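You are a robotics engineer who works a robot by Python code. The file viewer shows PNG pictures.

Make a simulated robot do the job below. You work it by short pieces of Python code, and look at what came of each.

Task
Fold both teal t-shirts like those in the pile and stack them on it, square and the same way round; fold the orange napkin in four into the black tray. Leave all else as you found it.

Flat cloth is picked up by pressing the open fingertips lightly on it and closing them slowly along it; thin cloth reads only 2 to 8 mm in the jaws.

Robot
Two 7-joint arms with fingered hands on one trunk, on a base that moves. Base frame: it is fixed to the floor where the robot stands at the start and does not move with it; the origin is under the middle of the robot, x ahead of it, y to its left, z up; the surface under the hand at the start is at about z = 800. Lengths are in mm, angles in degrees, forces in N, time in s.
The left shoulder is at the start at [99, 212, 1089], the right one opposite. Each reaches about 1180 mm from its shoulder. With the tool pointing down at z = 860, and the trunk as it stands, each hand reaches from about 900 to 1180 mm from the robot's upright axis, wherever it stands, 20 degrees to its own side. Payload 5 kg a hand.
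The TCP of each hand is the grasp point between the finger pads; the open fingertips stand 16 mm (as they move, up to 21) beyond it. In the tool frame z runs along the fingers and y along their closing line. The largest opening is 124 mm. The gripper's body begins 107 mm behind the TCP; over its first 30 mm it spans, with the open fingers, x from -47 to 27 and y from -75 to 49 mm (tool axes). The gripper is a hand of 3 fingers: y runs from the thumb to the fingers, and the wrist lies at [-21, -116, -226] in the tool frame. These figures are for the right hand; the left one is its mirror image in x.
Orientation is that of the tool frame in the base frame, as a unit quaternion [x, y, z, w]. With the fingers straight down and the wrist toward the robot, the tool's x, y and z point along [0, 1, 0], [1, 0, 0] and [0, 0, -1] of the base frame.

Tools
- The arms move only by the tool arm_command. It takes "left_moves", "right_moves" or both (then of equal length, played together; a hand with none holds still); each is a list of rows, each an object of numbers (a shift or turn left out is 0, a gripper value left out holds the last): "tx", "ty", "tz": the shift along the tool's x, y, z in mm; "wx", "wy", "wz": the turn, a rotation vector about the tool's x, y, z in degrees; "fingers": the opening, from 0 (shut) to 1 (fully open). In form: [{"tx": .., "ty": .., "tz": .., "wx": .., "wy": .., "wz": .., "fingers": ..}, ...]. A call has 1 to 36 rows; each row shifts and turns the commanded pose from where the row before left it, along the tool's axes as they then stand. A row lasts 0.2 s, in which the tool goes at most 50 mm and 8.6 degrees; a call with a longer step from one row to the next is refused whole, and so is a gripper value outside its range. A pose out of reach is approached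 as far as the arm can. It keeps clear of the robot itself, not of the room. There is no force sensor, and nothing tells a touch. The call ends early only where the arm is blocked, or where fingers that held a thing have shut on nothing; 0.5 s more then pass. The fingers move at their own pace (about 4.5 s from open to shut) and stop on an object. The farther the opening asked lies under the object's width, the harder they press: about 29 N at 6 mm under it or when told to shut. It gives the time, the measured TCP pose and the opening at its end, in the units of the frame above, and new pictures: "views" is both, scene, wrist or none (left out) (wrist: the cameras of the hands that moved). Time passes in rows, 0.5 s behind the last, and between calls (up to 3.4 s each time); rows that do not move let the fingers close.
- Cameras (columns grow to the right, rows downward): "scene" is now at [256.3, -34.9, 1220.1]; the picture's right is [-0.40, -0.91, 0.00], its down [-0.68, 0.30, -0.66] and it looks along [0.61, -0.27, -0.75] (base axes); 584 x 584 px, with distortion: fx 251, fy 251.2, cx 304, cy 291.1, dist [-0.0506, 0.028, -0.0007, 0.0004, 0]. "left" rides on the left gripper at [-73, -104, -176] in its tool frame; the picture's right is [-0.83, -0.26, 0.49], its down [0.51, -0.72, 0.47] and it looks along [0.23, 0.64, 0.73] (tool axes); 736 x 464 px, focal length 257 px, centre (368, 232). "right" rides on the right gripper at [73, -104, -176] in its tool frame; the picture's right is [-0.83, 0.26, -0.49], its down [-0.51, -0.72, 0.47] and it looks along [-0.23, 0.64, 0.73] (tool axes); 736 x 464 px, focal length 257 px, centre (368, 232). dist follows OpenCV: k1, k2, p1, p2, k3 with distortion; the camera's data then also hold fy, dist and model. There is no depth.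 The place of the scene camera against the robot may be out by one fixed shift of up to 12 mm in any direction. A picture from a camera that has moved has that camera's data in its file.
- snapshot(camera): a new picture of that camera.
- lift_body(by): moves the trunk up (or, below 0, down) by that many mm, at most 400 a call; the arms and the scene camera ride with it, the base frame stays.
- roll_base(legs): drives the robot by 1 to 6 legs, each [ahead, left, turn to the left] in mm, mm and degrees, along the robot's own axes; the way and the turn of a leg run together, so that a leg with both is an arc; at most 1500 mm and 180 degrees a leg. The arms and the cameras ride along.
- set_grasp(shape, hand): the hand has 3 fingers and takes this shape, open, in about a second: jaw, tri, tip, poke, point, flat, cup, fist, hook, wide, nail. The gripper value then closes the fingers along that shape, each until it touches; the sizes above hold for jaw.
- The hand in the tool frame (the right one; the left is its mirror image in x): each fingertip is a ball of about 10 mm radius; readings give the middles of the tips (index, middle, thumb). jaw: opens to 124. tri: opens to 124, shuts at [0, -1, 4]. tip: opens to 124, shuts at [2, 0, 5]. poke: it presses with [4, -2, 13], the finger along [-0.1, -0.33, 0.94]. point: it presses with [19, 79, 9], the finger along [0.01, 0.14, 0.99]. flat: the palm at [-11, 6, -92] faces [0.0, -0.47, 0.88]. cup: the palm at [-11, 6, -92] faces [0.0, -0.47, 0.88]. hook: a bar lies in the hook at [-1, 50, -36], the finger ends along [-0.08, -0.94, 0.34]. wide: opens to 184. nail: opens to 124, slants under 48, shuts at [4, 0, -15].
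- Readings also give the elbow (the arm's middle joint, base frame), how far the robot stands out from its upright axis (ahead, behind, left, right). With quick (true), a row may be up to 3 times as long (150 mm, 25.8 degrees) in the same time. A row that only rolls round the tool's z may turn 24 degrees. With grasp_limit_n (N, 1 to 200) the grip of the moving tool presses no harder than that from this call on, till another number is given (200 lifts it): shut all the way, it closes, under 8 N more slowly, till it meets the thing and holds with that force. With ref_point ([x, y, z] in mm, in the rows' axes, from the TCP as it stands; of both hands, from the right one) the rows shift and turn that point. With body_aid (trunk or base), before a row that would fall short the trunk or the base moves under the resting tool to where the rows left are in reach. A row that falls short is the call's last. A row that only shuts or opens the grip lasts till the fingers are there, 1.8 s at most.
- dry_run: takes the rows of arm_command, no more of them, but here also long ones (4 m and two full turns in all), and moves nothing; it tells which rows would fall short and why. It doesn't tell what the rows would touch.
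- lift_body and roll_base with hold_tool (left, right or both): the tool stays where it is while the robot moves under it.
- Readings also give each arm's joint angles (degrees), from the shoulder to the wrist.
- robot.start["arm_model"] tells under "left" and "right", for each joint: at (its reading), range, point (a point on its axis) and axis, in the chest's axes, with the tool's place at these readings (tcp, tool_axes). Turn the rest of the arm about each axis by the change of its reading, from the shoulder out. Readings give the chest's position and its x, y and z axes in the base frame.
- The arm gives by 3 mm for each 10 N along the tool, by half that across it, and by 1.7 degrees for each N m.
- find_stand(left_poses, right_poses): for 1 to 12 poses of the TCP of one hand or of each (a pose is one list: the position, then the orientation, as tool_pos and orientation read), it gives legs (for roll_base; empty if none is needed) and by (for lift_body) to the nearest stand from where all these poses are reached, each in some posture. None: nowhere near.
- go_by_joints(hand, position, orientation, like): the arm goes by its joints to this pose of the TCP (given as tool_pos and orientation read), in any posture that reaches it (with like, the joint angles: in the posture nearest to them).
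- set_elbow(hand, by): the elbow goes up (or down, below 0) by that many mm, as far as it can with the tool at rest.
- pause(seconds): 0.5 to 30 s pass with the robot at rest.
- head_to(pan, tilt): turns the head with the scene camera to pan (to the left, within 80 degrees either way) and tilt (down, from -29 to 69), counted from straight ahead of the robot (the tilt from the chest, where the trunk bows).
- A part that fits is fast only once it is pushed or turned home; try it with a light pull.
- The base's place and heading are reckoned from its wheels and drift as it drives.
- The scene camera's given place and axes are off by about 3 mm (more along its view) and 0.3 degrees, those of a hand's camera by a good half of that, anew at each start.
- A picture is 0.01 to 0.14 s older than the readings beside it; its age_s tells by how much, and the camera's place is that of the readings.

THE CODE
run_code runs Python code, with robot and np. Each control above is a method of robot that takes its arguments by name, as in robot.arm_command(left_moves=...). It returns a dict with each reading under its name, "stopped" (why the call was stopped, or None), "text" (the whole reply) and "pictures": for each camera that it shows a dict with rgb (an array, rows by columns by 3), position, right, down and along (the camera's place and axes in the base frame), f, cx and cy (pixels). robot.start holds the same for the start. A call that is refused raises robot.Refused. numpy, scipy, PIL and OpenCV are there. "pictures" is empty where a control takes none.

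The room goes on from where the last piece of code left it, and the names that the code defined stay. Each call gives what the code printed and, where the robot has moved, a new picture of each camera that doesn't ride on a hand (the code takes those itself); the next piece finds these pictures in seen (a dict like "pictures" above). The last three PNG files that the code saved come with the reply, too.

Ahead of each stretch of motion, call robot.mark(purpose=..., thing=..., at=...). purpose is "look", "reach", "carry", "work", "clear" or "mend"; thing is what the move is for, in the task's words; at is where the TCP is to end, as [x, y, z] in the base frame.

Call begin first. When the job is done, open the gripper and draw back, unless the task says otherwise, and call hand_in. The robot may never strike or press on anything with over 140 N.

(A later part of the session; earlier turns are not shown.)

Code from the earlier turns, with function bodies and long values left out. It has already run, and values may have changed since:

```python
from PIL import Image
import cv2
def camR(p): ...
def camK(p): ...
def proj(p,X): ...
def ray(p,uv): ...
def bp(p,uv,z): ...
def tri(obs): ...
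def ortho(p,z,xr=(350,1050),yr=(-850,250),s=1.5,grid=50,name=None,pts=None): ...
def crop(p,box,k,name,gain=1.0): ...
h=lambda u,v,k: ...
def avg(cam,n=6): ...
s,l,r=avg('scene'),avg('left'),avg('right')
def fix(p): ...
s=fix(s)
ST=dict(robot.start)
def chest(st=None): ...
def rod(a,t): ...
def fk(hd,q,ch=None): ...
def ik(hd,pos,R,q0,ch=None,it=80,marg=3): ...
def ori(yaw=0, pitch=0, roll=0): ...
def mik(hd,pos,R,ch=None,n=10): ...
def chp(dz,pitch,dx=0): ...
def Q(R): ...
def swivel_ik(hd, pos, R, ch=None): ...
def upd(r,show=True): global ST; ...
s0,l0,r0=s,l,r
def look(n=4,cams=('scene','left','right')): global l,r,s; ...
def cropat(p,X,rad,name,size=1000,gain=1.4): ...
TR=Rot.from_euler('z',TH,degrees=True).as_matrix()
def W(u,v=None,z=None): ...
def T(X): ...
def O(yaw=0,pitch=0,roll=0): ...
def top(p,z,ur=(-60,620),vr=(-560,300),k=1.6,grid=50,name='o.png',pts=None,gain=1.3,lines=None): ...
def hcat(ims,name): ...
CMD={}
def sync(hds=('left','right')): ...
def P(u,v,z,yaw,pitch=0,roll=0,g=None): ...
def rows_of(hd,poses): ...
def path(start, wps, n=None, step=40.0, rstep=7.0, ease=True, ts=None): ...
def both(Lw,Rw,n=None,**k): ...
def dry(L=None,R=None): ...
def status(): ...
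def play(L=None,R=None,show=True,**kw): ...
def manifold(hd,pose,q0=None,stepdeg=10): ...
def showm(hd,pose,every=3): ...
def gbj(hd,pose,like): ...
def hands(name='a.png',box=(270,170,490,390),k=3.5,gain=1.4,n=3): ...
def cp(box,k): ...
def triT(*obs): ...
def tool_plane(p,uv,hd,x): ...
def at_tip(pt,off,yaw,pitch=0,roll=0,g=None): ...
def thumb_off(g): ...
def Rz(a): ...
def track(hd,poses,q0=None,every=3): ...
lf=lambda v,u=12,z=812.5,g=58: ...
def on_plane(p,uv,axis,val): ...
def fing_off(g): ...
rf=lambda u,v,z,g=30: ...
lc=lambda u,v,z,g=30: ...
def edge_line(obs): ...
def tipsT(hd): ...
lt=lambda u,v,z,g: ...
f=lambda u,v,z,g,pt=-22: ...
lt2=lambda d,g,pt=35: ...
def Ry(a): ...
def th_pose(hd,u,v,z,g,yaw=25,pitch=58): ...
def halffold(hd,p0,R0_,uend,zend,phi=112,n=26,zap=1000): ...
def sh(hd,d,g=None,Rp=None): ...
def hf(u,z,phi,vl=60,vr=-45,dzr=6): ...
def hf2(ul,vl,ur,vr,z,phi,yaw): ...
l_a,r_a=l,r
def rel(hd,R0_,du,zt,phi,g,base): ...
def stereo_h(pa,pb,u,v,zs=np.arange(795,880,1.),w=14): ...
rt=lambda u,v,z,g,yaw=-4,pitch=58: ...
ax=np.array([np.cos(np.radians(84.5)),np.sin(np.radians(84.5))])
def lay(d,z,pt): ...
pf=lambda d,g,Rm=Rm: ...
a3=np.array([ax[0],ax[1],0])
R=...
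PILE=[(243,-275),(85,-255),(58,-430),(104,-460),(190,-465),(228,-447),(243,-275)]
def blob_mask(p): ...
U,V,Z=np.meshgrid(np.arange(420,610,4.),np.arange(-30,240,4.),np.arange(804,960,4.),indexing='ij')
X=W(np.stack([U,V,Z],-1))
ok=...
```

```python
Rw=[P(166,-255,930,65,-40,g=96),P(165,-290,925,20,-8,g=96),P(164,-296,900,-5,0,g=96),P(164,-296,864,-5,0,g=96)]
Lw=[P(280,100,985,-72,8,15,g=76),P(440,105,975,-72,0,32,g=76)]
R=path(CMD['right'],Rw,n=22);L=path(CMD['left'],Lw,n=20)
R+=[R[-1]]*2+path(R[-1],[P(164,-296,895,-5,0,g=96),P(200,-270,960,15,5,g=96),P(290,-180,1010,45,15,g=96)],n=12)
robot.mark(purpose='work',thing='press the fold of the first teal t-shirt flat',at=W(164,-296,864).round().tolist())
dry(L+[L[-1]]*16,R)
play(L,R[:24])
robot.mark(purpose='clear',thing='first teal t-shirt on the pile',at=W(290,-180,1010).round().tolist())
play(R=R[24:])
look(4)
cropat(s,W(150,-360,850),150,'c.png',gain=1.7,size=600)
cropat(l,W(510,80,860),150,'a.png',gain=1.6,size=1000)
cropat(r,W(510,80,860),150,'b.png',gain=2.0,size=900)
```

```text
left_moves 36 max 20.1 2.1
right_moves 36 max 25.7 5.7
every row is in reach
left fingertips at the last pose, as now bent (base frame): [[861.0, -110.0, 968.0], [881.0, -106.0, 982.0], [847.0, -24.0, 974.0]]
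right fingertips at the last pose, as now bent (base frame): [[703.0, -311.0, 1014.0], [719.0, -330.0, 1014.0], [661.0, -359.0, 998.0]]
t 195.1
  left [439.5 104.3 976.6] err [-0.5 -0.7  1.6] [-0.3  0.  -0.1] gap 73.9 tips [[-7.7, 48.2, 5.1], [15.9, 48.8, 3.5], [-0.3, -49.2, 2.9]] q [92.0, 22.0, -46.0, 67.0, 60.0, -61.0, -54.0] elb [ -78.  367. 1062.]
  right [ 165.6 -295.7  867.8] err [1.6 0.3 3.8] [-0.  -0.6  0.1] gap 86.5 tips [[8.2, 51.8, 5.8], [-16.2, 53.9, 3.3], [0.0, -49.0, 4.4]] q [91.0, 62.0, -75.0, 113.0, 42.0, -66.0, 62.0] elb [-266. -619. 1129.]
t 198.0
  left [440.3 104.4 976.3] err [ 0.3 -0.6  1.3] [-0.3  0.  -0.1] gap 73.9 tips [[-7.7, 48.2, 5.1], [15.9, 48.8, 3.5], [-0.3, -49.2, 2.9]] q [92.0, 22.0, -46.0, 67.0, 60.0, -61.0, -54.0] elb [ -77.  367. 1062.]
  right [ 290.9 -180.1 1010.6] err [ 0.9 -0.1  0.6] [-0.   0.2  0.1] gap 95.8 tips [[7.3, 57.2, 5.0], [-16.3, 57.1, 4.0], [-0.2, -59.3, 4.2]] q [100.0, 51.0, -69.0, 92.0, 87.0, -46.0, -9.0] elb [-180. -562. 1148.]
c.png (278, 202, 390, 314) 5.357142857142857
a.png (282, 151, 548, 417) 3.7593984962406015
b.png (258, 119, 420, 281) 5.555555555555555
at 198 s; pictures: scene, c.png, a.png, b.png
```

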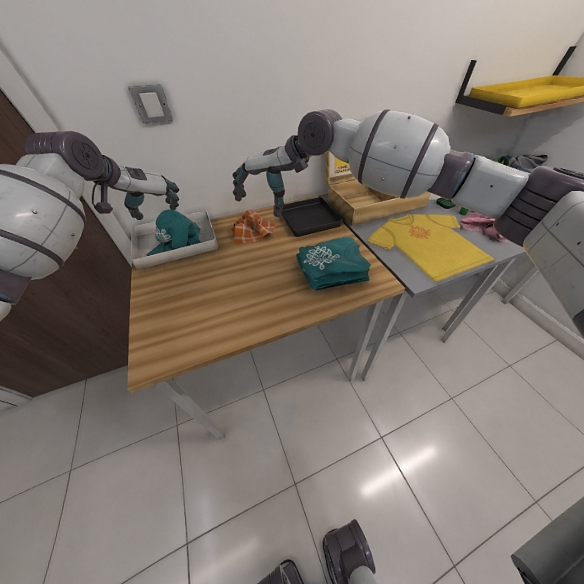

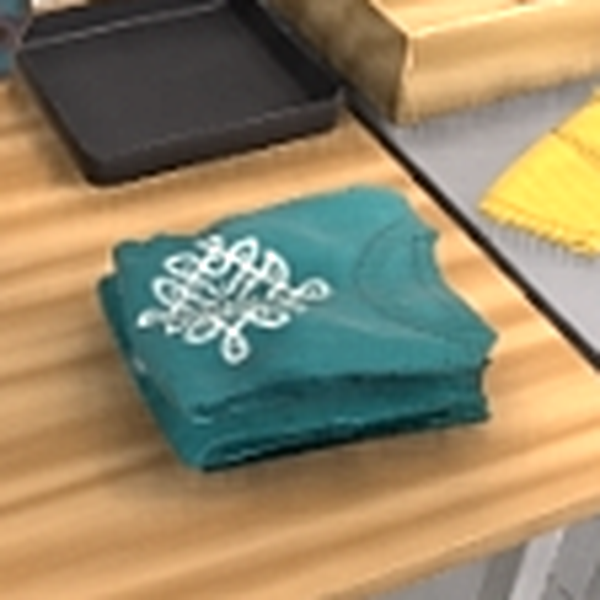

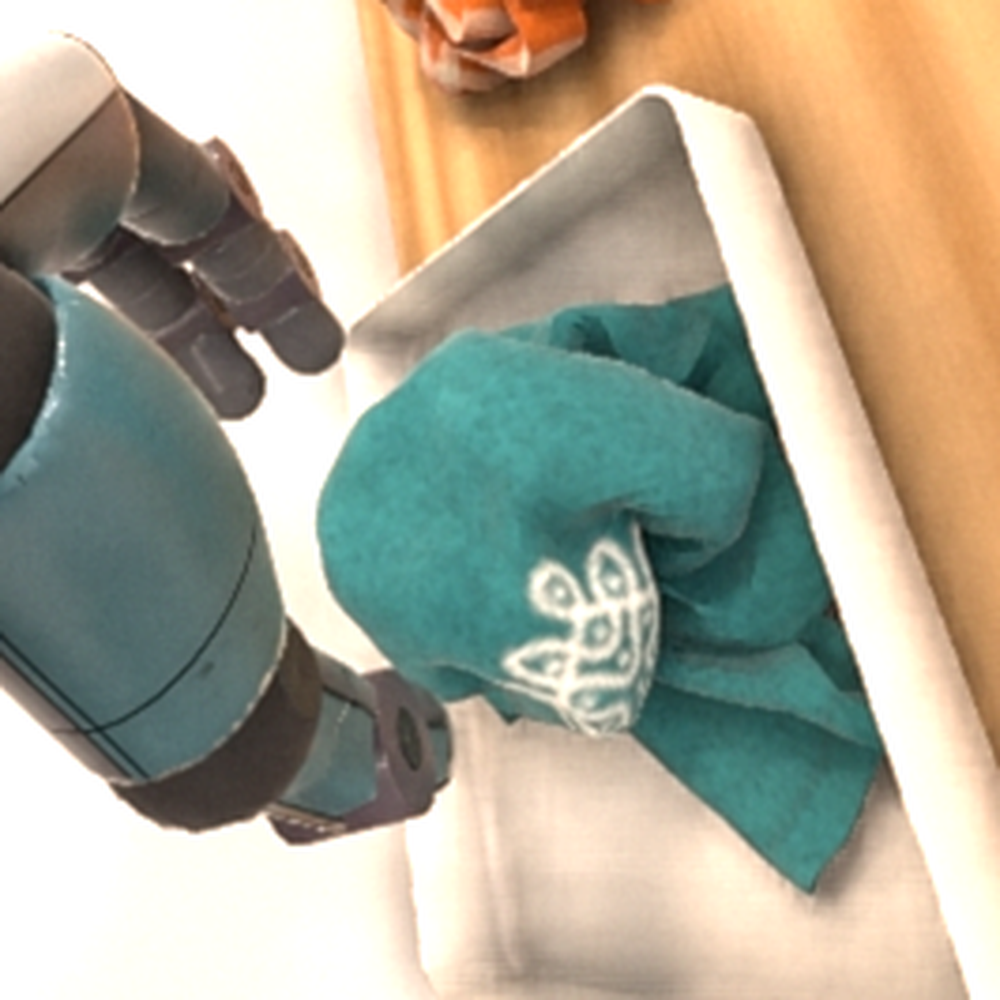

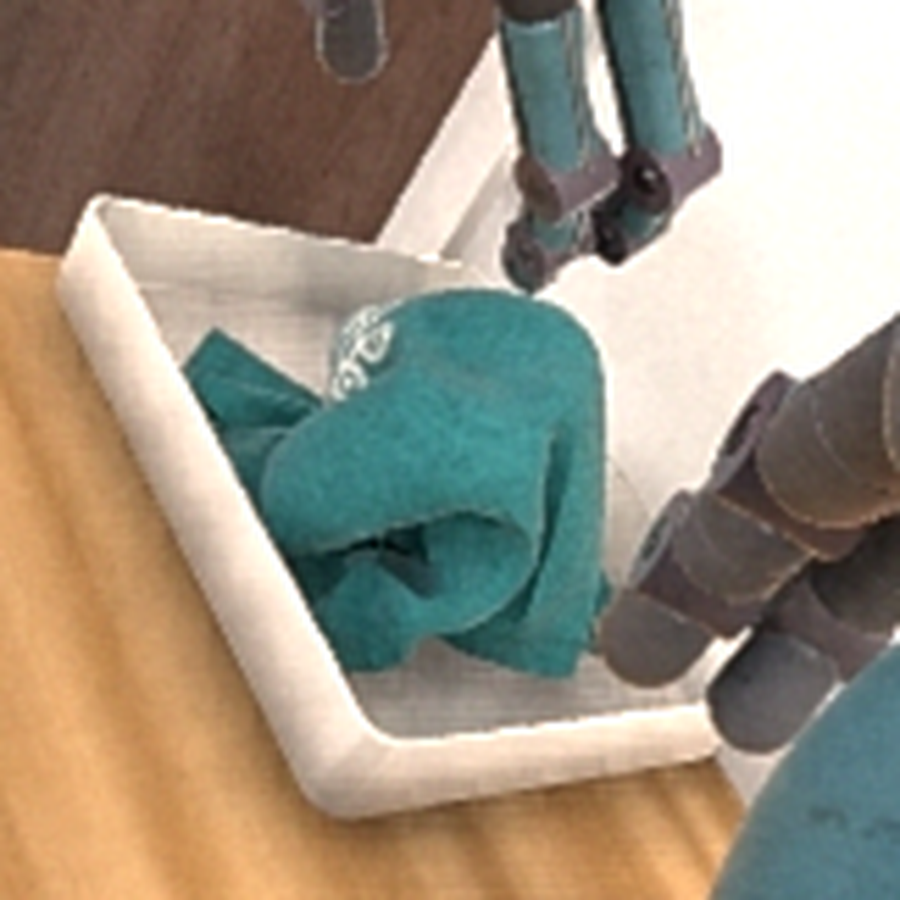

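```python
ok=np.ones(U.shape,bool)
for p in (s0,l0,r0,l,r):
    m=cv2.morphologyEx(blob_mask(p),cv2.MORPH_CLOSE,np.ones((9,9),np.uint8));uv=np.round(proj(p,X)).astype(int)
    ins=(uv[...,0]>=0)&(uv[...,0]<m.shape[1])&(uv[...,1]>=0)&(uv[...,1]<m.shape[0])
    val=m[np.clip(uv[...,1],0,m.shape[0]-1),np.clip(uv[...,0],0,m.shape[1]-1)]>0
    ok&=val|~ins|(Z<852)
for z in range(860,945,8):
    k=ok&(Z==z)
    if k.any(): print(z,U[k].min(),U[k].max(),V[k].min(),V[k].max(),U[k].mean().round(),V[k].mean().round())
A=cp((282,151),3.7594);B=cp((258,119),5.5556)
print('left corner',triT((l,A(812,890)),(r,B(217,330))))
print('right corner',triT((r,B(572,677)),(r0,h(408,182,2))))
```

```text
860 420.0 600.0 22.0 134.0 505.0 78.0
868 420.0 592.0 26.0 134.0 504.0 79.0
876 420.0 584.0 26.0 138.0 503.0 79.0
884 420.0 576.0 30.0 138.0 503.0 80.0
892 420.0 572.0 34.0 138.0 502.0 81.0
900 420.0 564.0 38.0 130.0 501.0 81.0
908 432.0 552.0 46.0 122.0 498.0 80.0
916 436.0 540.0 50.0 114.0 492.0 79.0
924 440.0 528.0 54.0 102.0 484.0 77.0
932 428.0 512.0 58.0 90.0 472.0 74.0
940 436.0 488.0 66.0 78.0 462.0 72.0
left corner (array([473.4, 200.6, 811.3]), [4.2, 1.7])
right corner (array([548.9,  -2.9, 818.3]), [0.6, 0.9])
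at 198 s; pictures: none, as the robot has not moved
```

```python
C=cp((330,80),5);D=cp((0,0),4)
print(triT((l,A(555,590)),(l0,C(403,497)),(l_a,D(155,208))))
print(triT((l,A(610,575)),(l0,C(447,543)),(l_a,D(332,305))))
print(triT((l,A(768,425)),(l0,C(662,648)),(l_a,D(850,505))))
for u,v in ((500,80),(515,80),(530,80),(500,60),(515,100),(485,70)): print(u,v,stereo_h(l,l0,u,v,np.arange(850,950,1.),16),stereo_h(l,l_a,u,v,np.arange(850,950,1.),16))
```

```text
(array([467.3, 116.6, 886.6]), [0.5, 0.6, 1.7])
(array([464.3, 113.1, 866.7]), [0.6, 0.8, 1.0])
(array([433.4,  74.3, 817.8]), [1.0, 0.9, 0.5])
500 80 (np.float64(851.0), np.float32(0.8)) (np.float64(888.0), np.float32(0.0))
515 80 (np.float64(919.0), np.float32(0.96)) (np.float64(868.0), np.float32(0.02))
530 80 (np.float64(918.0), np.float32(0.99)) (np.float64(852.0), np.float32(0.0))
500 60 (np.float64(914.0), np.float32(0.9)) (np.float64(874.0), np.float32(0.03))
515 100 (np.float64(922.0), np.float32(0.96)) (np.float64(859.0), np.float32(0.42))
485 70 (np.float64(907.0), np.float32(0.89)) (np.float64(883.0), np.float32(0.08))
at 198 s; pictures: none, as the robot has not moved
```

```python
robot.mark(purpose='reach',thing='crumpled teal t-shirt',at=W(504,82,903).round().tolist())
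L=path(CMD['left'],[P(478,86,945,-78,0,34,g=78),P(504,82,903,-80,0,35,g=78)],n=8)
L+=[P(504,82,903,-80,0,35,g=0)]*2
play(L,grasp_limit_n=22)
L=[P(504,82,903,-80,0,35,g=0)]
if ST['left_finger_gap']>15: play(L*2)
look(2,('left','right'))
cropat(r,W(510,80,880),150,'b.png',gain=2.0,size=700)
```

```text
t 204.1
  left [503.4  80.9 905. ] err [-0.6 -1.1  2. ] [-0.1  0.3 -0.2] gap 0.0 tips [[-4.1, 6.8, 6.1], [14.0, 5.5, 3.9], [3.3, -14.0, 3.5]] q [94.0, 12.0, -44.0, 43.0, 68.0, -54.0, -80.0] elb [ -53.  290. 1071.]
  right [ 290.3 -180.6 1010.7] err [ 0.3 -0.6  0.7] [ 0.1  0.1 -0.2] gap 95.8 tips [[7.3, 57.2, 5.0], [-16.3, 57.1, 4.0], [-0.2, -59.3, 4.2]] q [100.0, 51.0, -69.0, 92.0, 86.0, -46.0, -9.0] elb [-180. -562. 1148.]
b.png (261, 112, 425, 276) 4.2682926829268295
at 204 s; pictures: scene, b.png
```

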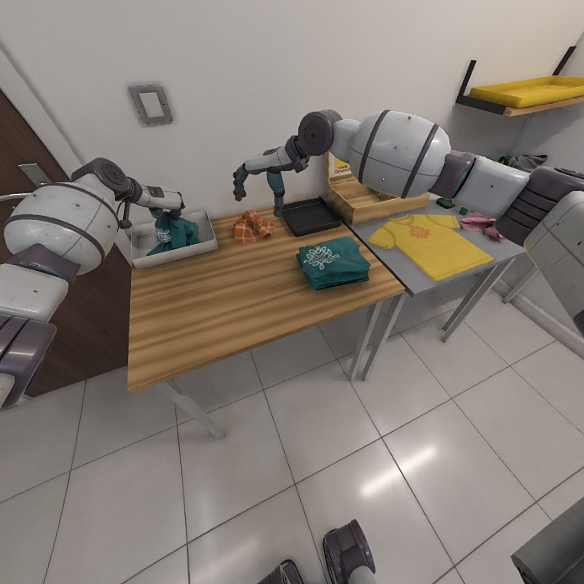

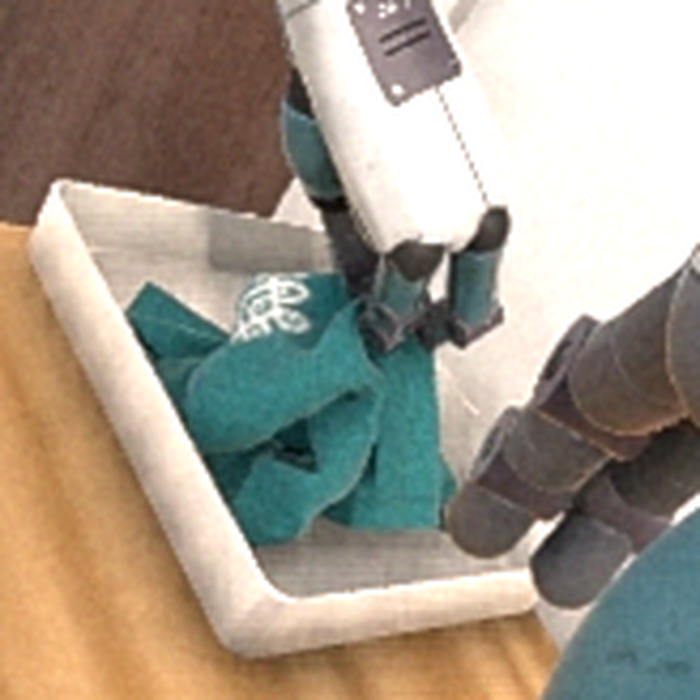

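```python
robot.mark(purpose='carry',thing='crumpled teal t-shirt out of the white tray',at=W(230,40,1190).round().tolist())
play(path(CMD['left'],[P(500,84,990,-80,0,33,g=0)],n=7))
look(2,('left','right'))
cropat(r,W(510,80,900),170,'b.png',gain=2.0,size=700)
hands('a.png',box=(290,170,510,390))
```

```text
t 206.1
  left [500.3  83.2 991.4] err [ 0.3 -0.8  1.4] [ 0.2 -0.  -0.1] gap 0.0 tips [[-4.1, 6.8, 6.1], [14.0, 5.5, 3.9], [3.3, -14.0, 3.5]] q [100.0, 14.0, -45.0, 46.0, 69.0, -60.0, -75.0] elb [ -42.  300. 1112.]
  right [ 290.4 -180.6 1010.6] err [ 0.4 -0.6  0.6] [ 0.1  0.1 -0.2] gap 95.8 tips [[7.3, 57.2, 5.0], [-16.3, 57.1, 4.0], [-0.2, -59.3, 4.2]] q [100.0, 51.0, -69.0, 92.0, 86.0, -46.0, -9.0] elb [-180. -562. 1148.]
b.png (253, 92, 443, 282) 3.6842105263157894
at 207 s; pictures: scene, b.png, a.png
```

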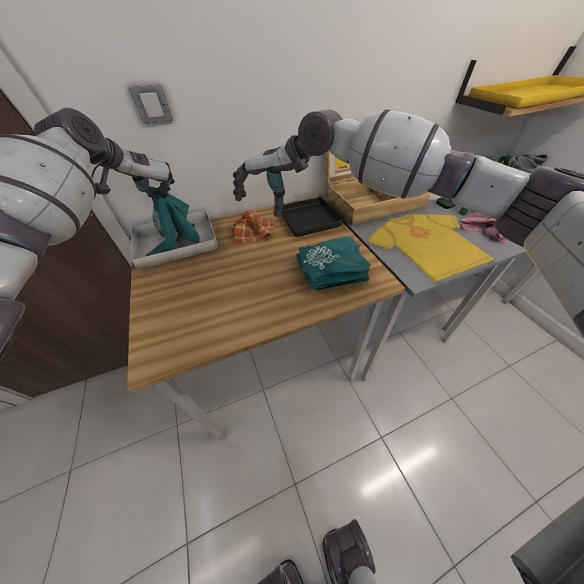

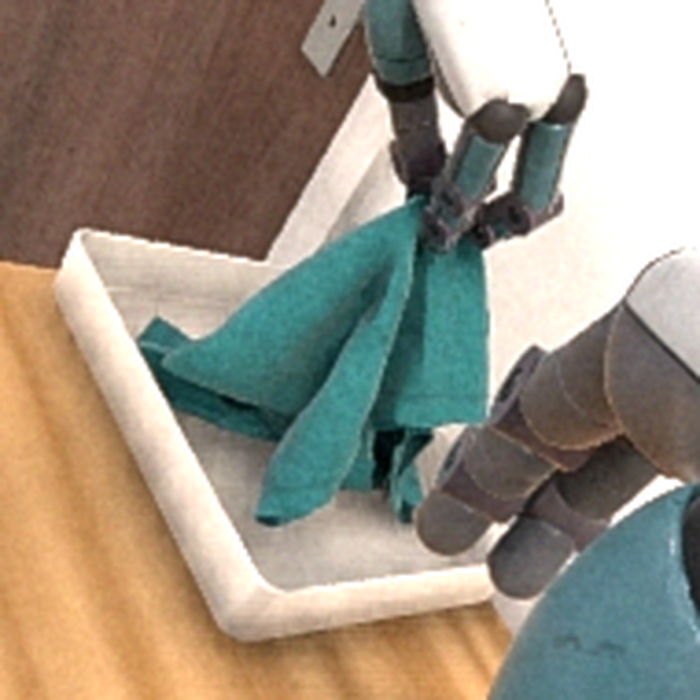

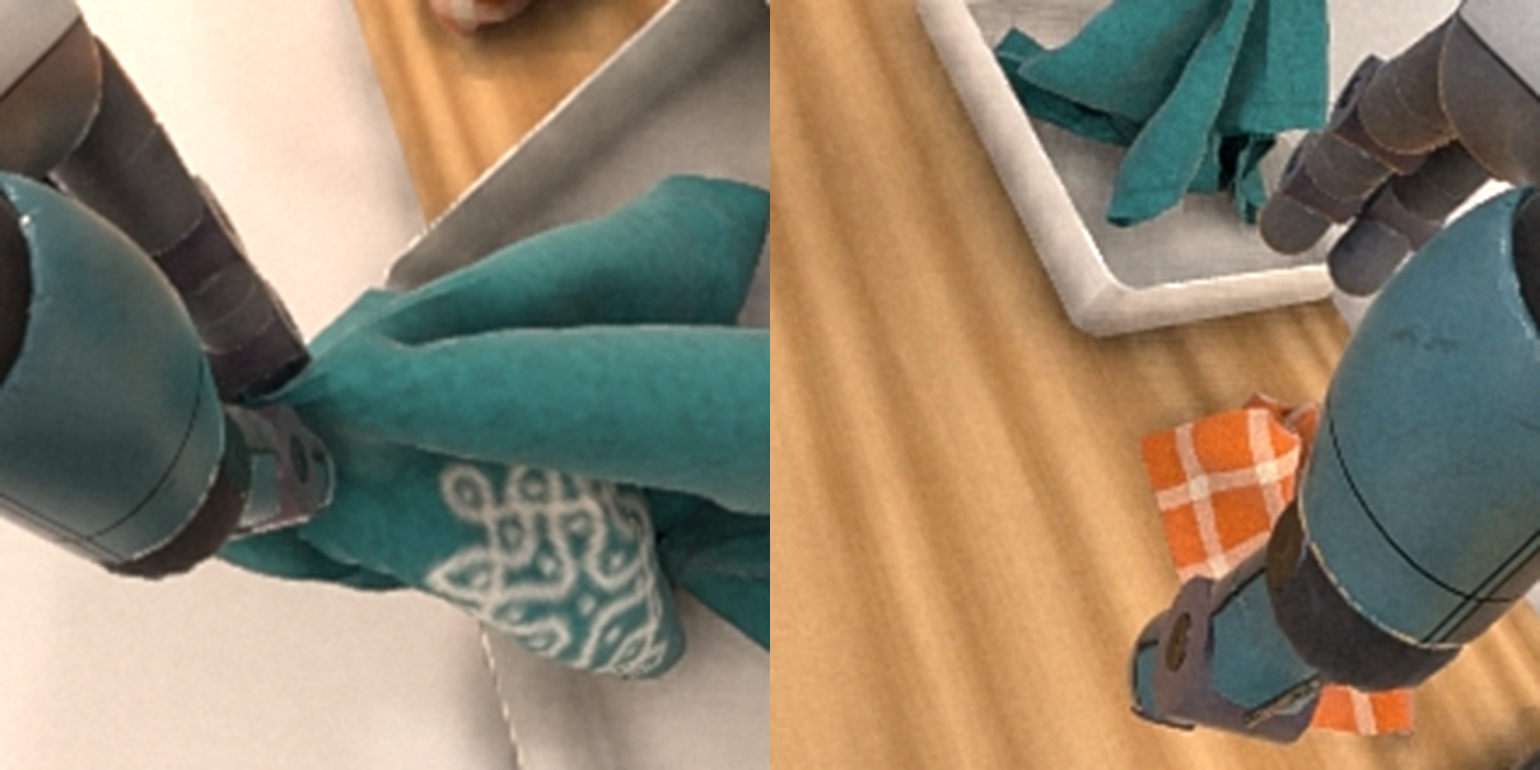

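```python
Lw=[P(480,86,1120,-80,0,30,g=0),P(400,85,1185,-80,0,24,g=0),P(250,80,1170,-80,0,12,g=0)]
Rw=[P(230,-190,1000,22,8,35,g=50),P(200,-170,975,0,0,70,g=50)]
L=path(CMD['left'],Lw,n=20);R=path(CMD['right'],Rw,n=20)
dry(L,R);play(L,R)
robot.pause(seconds=1)
look(3)
cropat(s,W(250,70,1020),200,'a.png',gain=1.8,size=900)
cropat(r,W(250,70,1000),220,'b.png',gain=2.0,size=1000)
Image.fromarray(l['rgb']).save('c.png')
```

```text
left_moves 20 max 23.9 1.6
right_moves 20 max 8.1 4.2
every row is in reach
left fingertips at the last pose, as now bent (base frame): [[662.0, -84.0, 1165.0], [680.0, -81.0, 1171.0], [667.0, -63.0, 1168.0]]
right fingertips at the last pose, as now bent (base frame): [[652.0, -319.0, 981.0], [652.0, -328.0, 959.0], [536.0, -314.0, 974.0]]
t 211.1
  left [ 250.1   79.4 1171.6] err [ 0.1 -0.6  1.6] [-0.1  0.1  0.1] gap 0.0 tips [[-4.1, 6.8, 6.1], [14.0, 5.5, 3.9], [3.2, -13.1, 3.2]] q [101.0, 27.0, -40.0, 86.0, 80.0, -92.0, -35.0] elb [ -74.  411. 1132.]
  right [ 200.7 -171.   975.5] err [ 0.7 -1.   0.5] [-0.1  0.1  0.1] gap 51.0 tips [[7.6, 34.2, 4.7], [-16.4, 34.9, 5.1], [-0.1, -35.8, 3.0]] q [76.0, 61.0, -60.0, 101.0, 121.0, -20.0, 24.0] elb [-294. -616. 1075.]
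a.png (79, 143, 249, 313) 5.294117647058823
b.png (85, 111, 403, 429) 3.1446540880503147
at 214 s; pictures: scene, a.png, b.png, c.png
```

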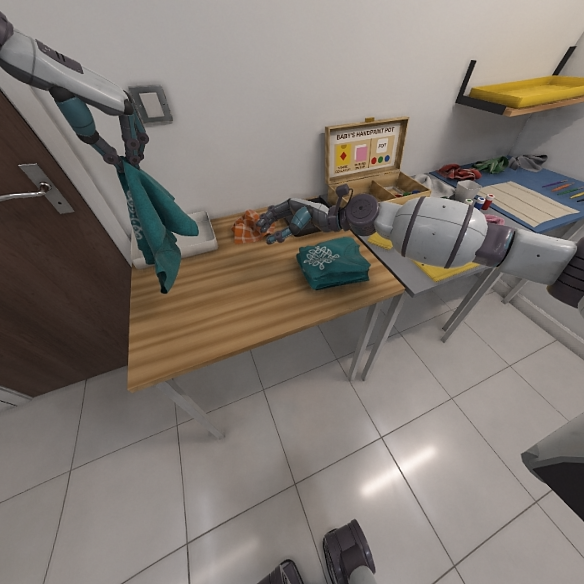

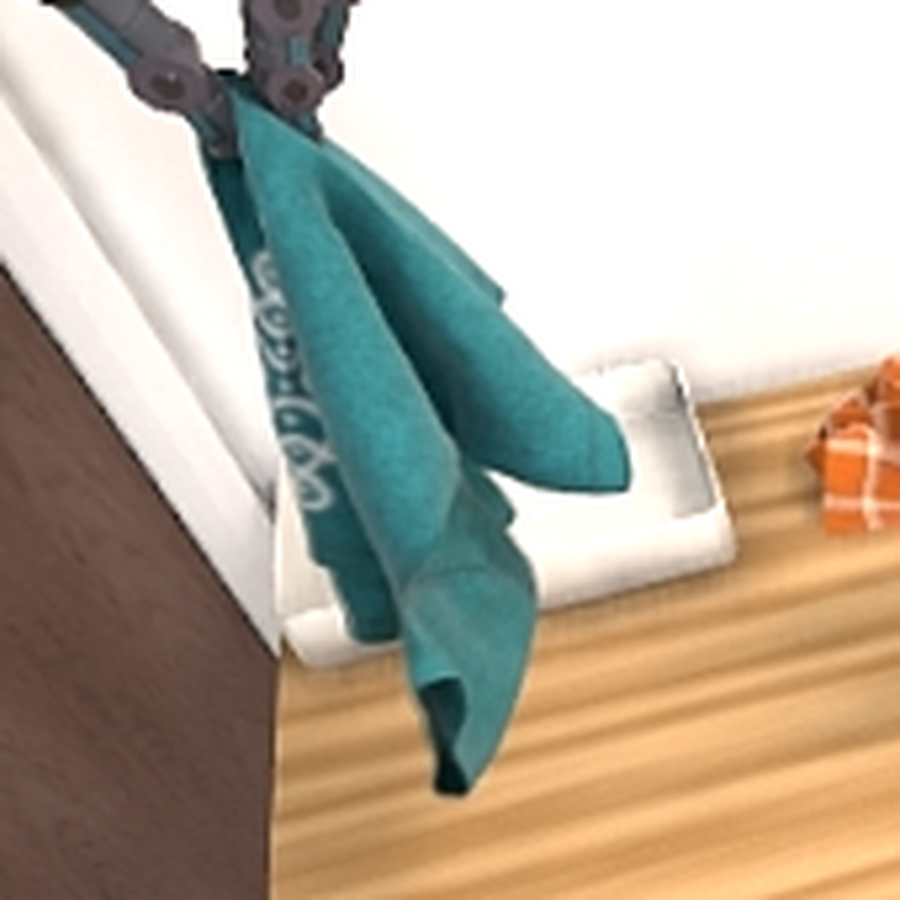

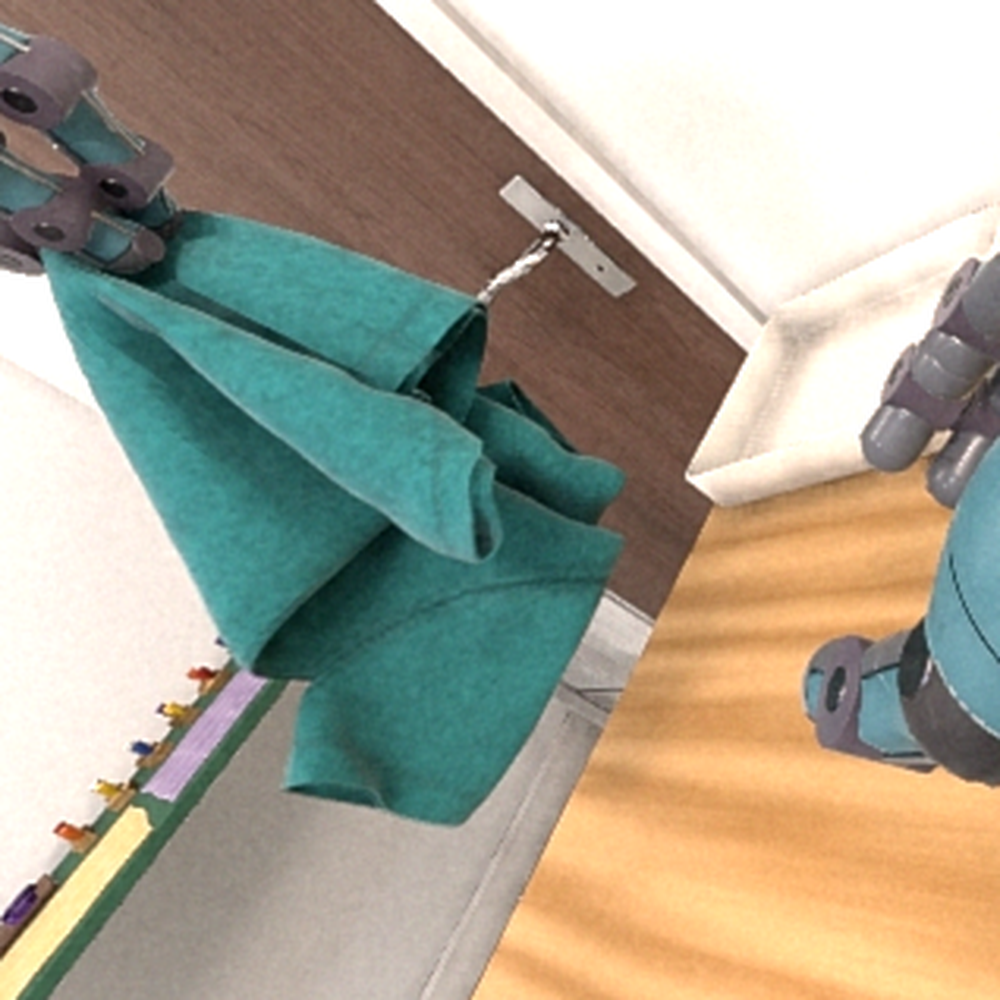

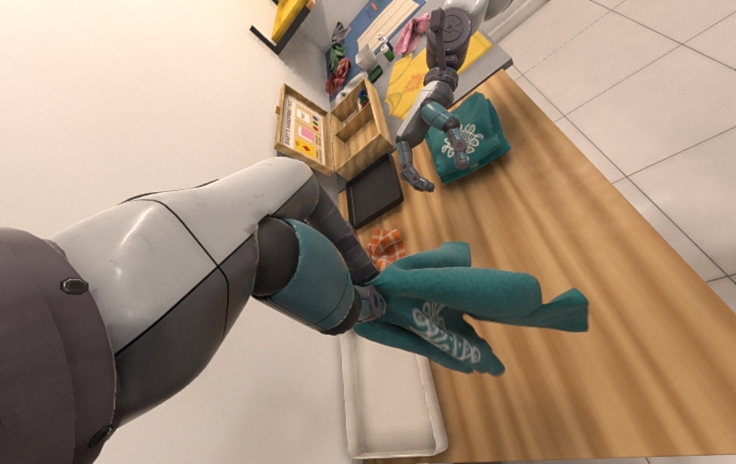

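```python
import inspect
look(4)
crop(s,(0,0,584,584),1.8,'a.png',1.2)
crop(l,(0,0,736,464),1.6,'b.png',1.4)
crop(r,(0,0,736,464),1.6,'c.png',1.7)
for p in (s,l,r): print(T(p['position']).round())
print(ST['text'] if 'text' in ST else ST)
```

```text
[-355.  -32. 1367.]
[ 127.  163. 1329.]
[  97. -312. 1104.]
time: 0.0
left_tool_pos: [729.9, 17.9, 957.2]
left_orientation: [0.705, 0.709, -0.001, 0.0]
left_finger_gap: 123.7
left_shape: jaw
left_fingertips: [[-8.9, 71.8, 3.8], [15.9, 71.8, 4.6], [0.1, -71.9, 2.3]]
left_joint angles: [119.9, 33.9, -70.7, 115.6, 55.4, -98.1, 73.3]
left_elbow: [513.0, 450.9, 1056.2]
right_tool_pos: [643.4, -527.4, 1014.0]
right_orientation: [0.708, 0.706, 0.0, 0.004]
right_finger_gap: 123.7
right_shape: jaw
right_fingertips: [[9.1, 71.1, 4.2], [-14.9, 71.8, 5.3], [0.4, -71.6, 2.6]]
right_joint angles: [51.4, 102.8, -5.5, 113.7, 89.9, -60.1, 25.7]
right_elbow: [106.0, -678.9, 1197.1]
trunk travel left (down, up): [-277.0, 286.0]
robot x, y, heading: [1.8, -0.5, -0.1]
stands out: [820.0, 300.0, 540.0, 760.0]
chest position: [82.6, -0.0, 1100.6]
chest axes: [[0.8085, 0.0001, -0.5884], [-0.0001, 1.0, 0.0], [0.5884, 0.0001, 0.8085]]
head pan, tilt: [-23.9, 48.4]
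at 214 s; pictures: a.png, b.png, c.png
```

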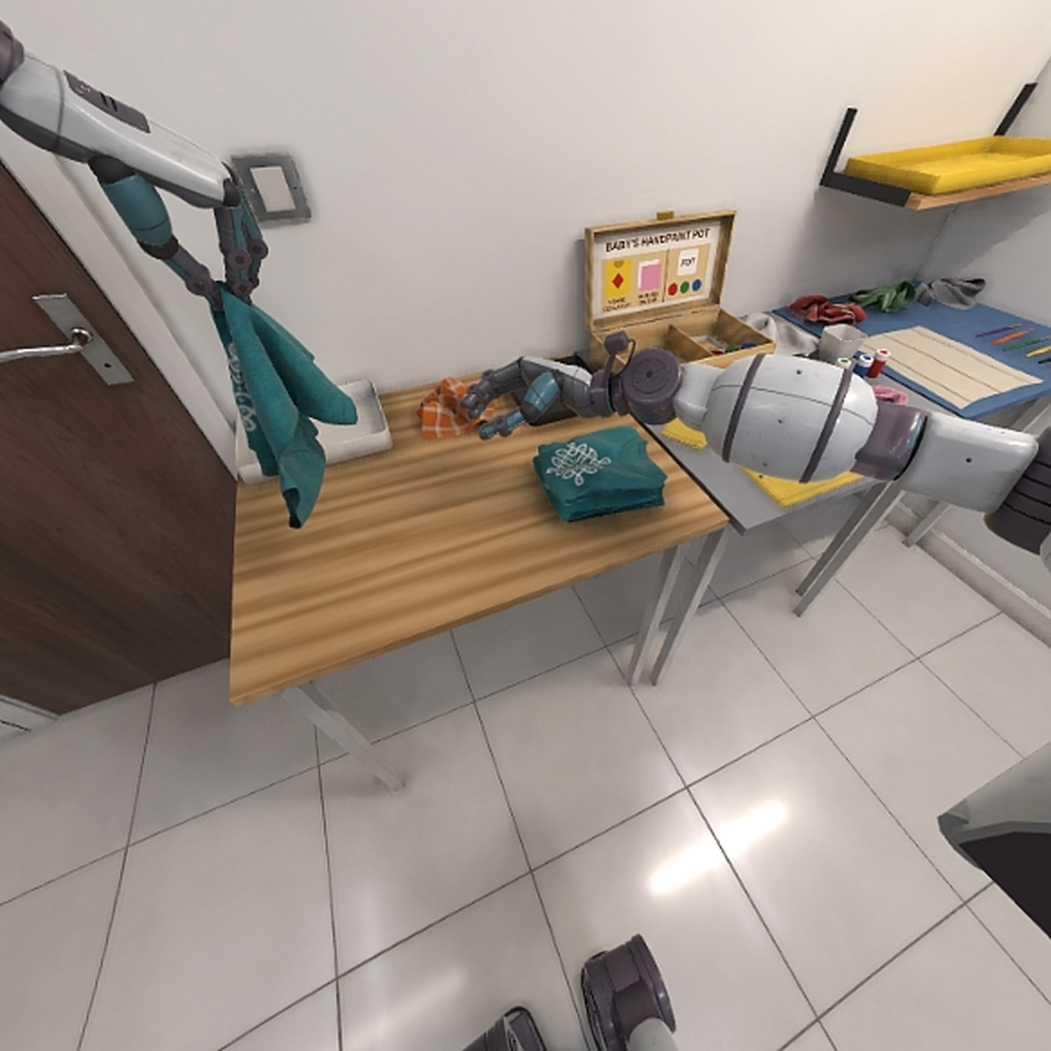

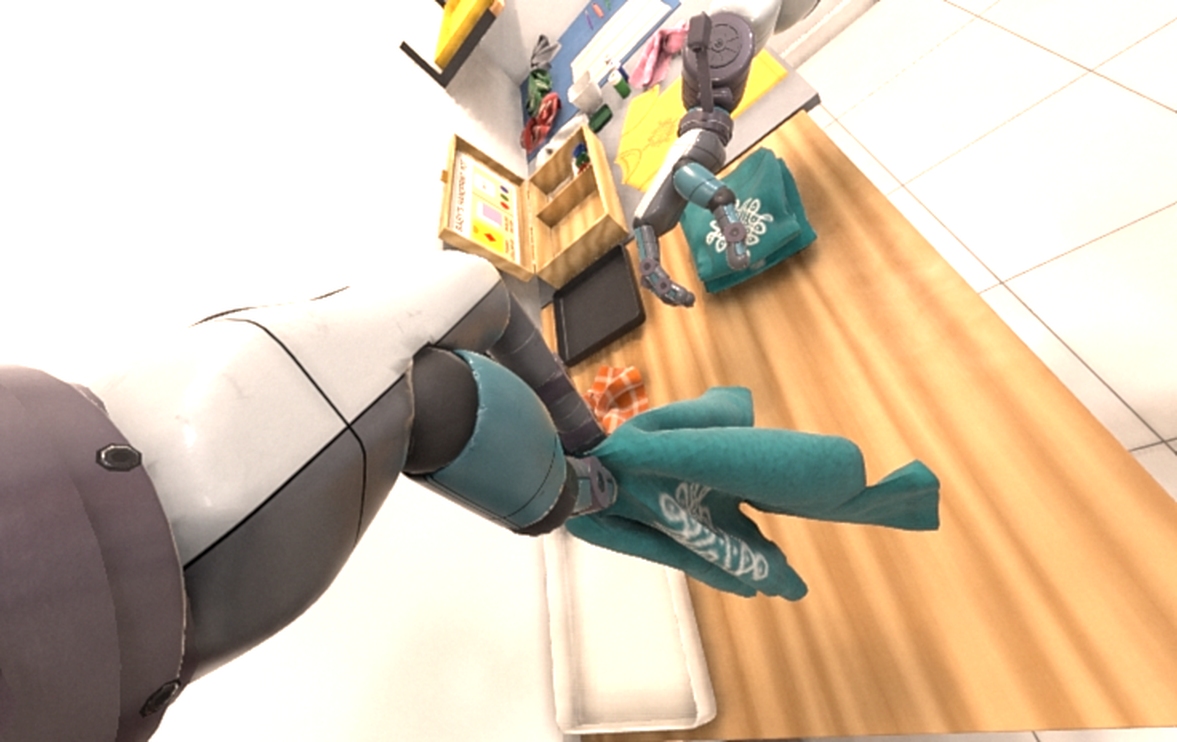

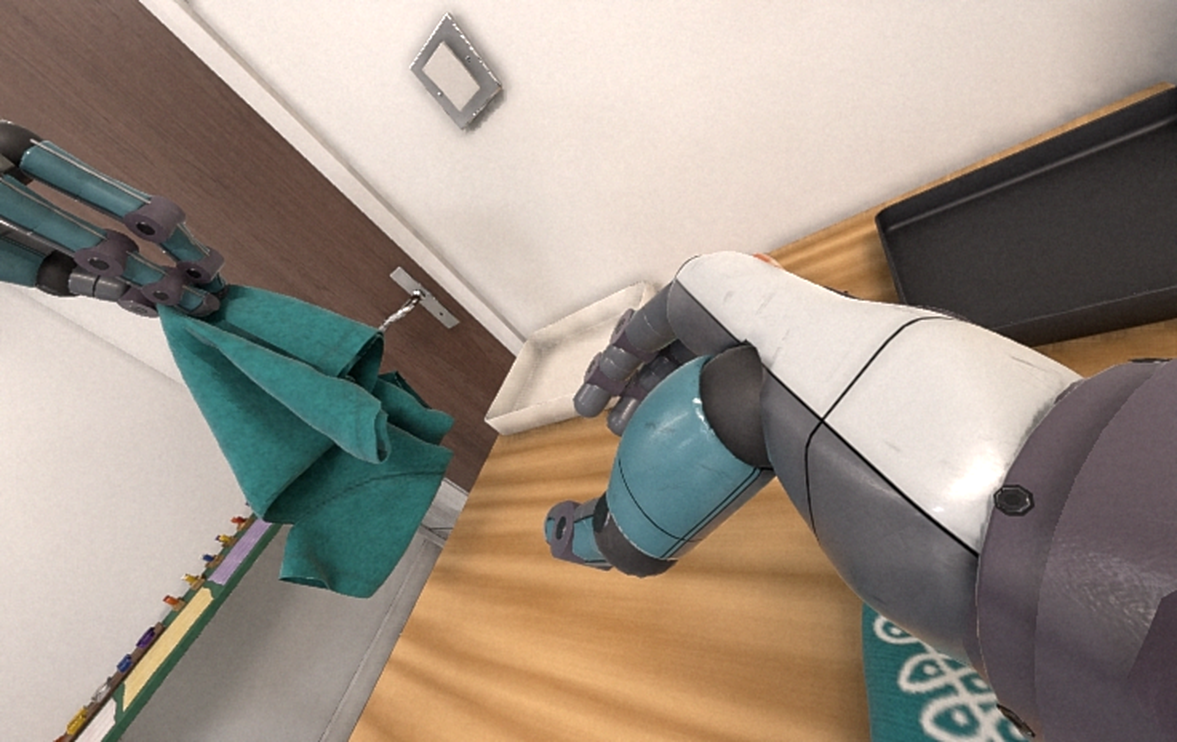

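```python
bs=(100,150,220,300);ks=7;crop(s,bs,ks,'a.png',1.5)
bl=(350,220,610,400);kl=4.5;crop(l,bl,kl,'b.png',1.4)
br=(80,150,310,390);kr=4.5;crop(r,br,kr,'c.png',2.1)
cs=cp((79,143),5.294);cr=cp((85,111),3.1447)
print(triT((s,cs(628,490)),(r,cr(482,560)),(l,(465,243))))
print(triT((s,cs(612,415)),(r,cr(485,455))))
print(ST.keys())
```

```text
(array([ 201.1,    1.1, 1013.4]), [0.6, 0.5, 1.4])
(array([ 231.9,   -1.2, 1034.2]), [0.8, 1.6])
dict_keys(['stopped', 'text', 'time', 'left_tool_pos', 'left_orientation', 'left_finger_gap', 'left_shape', 'left_fingertips', 'left_joint angles', 'left_elbow', 'right_tool_pos', 'right_orientation', 'right_finger_gap', 'right_shape', 'right_fingertips', 'right_joint angles', 'right_elbow', 'trunk travel left (down, up)', 'robot x, y, heading', 'stands out', 'chest position', 'chest axes', 'head pan, tilt', 'pictures', 'arm_model', "left joints allow a turn about the tool's z of", "right joints allow a turn about the tool's z of", 'stopped in row 13 (left hand)'])
at 214 s; pictures: a.png, b.png, c.png
```

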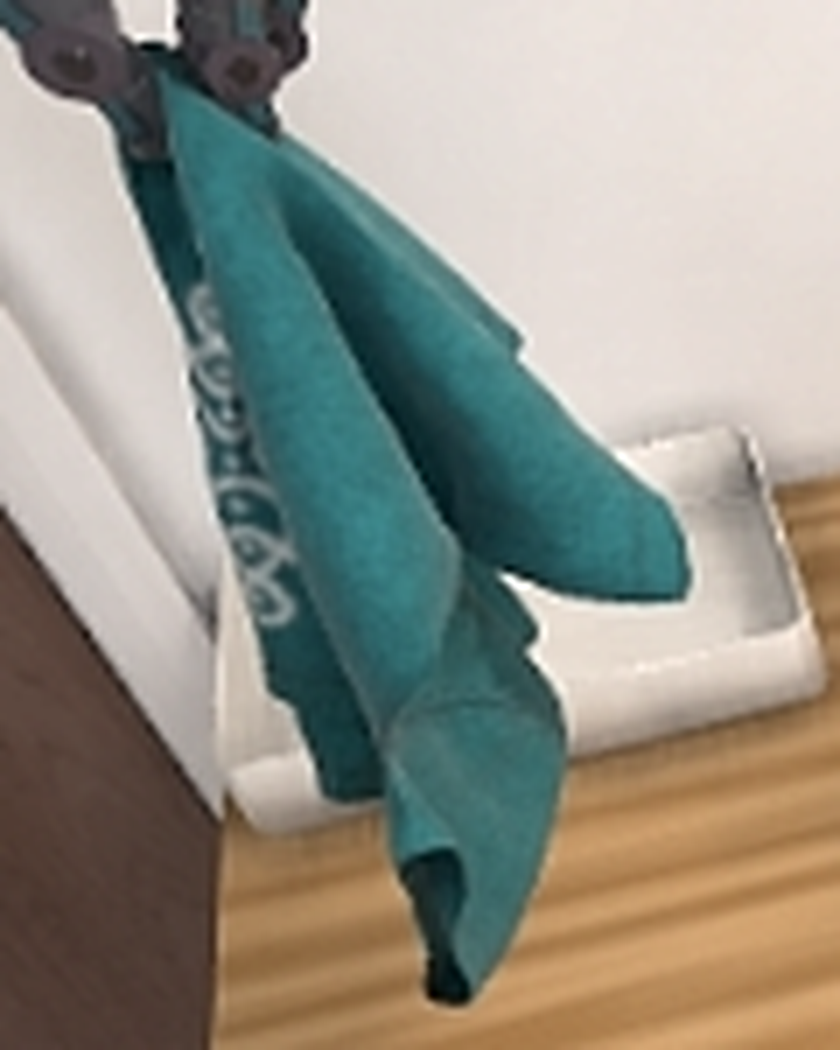

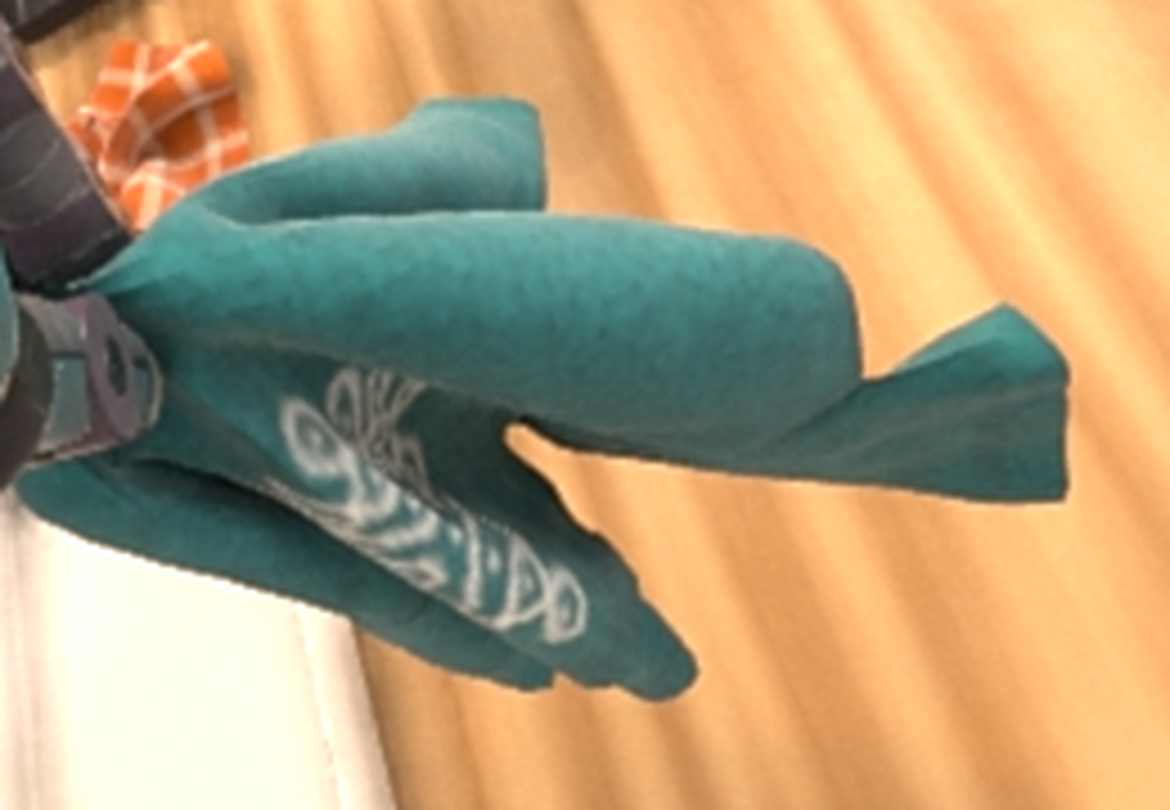

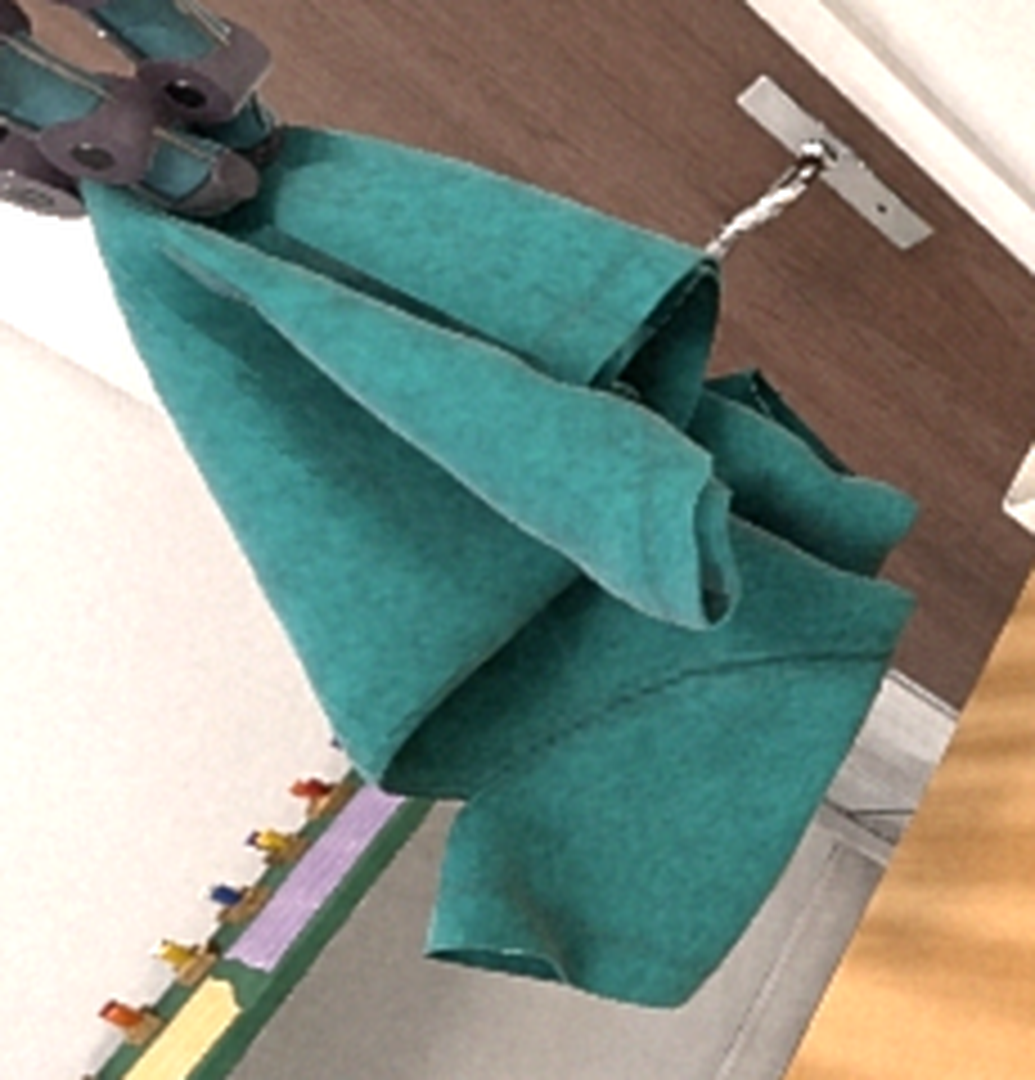

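```python
cs=cp(bs,ks);cl=cp(bl,kl);cr=cp(br,kr)
print(triT((s,cs(685,598)),(r,cr(712,625)),(l,cl(538,105))))
print(triT((s,cs(668,495)),(r,cr(712,460)),(l,cl(425,102))))
def dirT(p,uv): d=TR.T@ray(p,uv);return d/np.linalg.norm(d)
def linedir(*obs):
    N=[np.cross(dirT(p,a),dirT(p,b)) for p,a,b in obs];N=np.array([n/np.linalg.norm(n) for n in N])
    u_,s_,v_=np.linalg.svd(N);return v_[-1].round(2),s_.round(2)
print(linedir((s,cs(685,598),cs(570,598)),(l,cl(540,110),cl(545,205)),(r,cr(700,628),cr(620,595))))
print(linedir((s,cs(685,598),cs(570,598)),(l,cl(540,110),cl(545,205))))
# epipolar search: seam points seen in the scene, hit on left-cam seam line
for a in [(630,600),(570,597),(505,575)]:
    best=None
    for t in np.linspace(0,2.5,60):
        b=np.array([540,110])+t*np.array([5,95]);X,e=triT((s,cs(*a)),(l,cl(*b)))
        if best is None or sum(e)<best[0]: best=(sum(e),t,X,proj(r,W(X)))
    print(a,best[0],round(best[1],2),best[2],((best[3]-np.array(br[:2]))*kr).round())
print(ST['right_joint angles'],ST['left_joint angles'])
print([(j['at'],j['range']) for j in robot.start['arm_model']['right']['joints']] if 'joints' in robot.start['arm_model']['right'] else robot.start['arm_model']['right'])
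```

```text
(array([ 199.2,    1.4, 1013.4]), [0.0, 1.6, 1.4])
(array([ 227.2,   -4.5, 1037.1]), [0.5, 6.2, 4.9])
(array([0.25, 0.96, 0.12]), array([1.64, 0.57, 0.01]))
(array([-0.27, -0.96, -0.11]), array([1.35, 0.42]))
(630, 600) 0.2 0.47 [ 200.8   18.3 1016.7] [673. 626.]
(570, 597) 0.0 1.1 [ 205.4   36.4 1020.2] [645. 614.]
(505, 575) 0.1 1.53 [ 205.2   52.2 1033.8] [579. 596.]
[75.8, 61.3, -59.7, 101.1, 121.3, -19.9, 23.7] [100.8, 27.4, -40.4, 86.1, 80.2, -91.7, -35.4]
{'at': [51.44, 102.79, -5.48, 113.66, 89.94, -60.08, 25.66], 'range': [[-66.0, 170.0], [-23.0, 147.0], [-147.0, 147.0], [2.0, 144.0], [-164.0, 164.0], [-115.0, 115.0], [-172.0, 172.0]], 'point': [[20.0, -128.0, 0.0], [20.0, -211.7, 0.0], [-4.8, -351.7, 19.8], [-37.9, -679.0, 91.9], [65.9, -658.9, 192.2], [277.5, -547.2, 373.7], [330.2, -547.5, 357.9]], 'axis': [[0.0, -1.0, 0.0], [-0.6233, 0.0, -0.7819], [-0.173, -0.9752, 0.1379], [-0.6996, 0.2203, 0.6797], [0.7045, 0.3719, 0.6045], [0.119, -0.9015, 0.4161], [0.9578, -0.0062, -0.2872]], 'slides': [False, False, False, False, False, False, False], 'tcp': [504.4, -527.3, 260.5], 'tool_axes': [[0.006, 1.0, -0.0014], [0.8058, -0.004, 0.5921], [0.5921, -0.0047, -0.8059]]}
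at 214 s; pictures: none, as the robot has not moved
```

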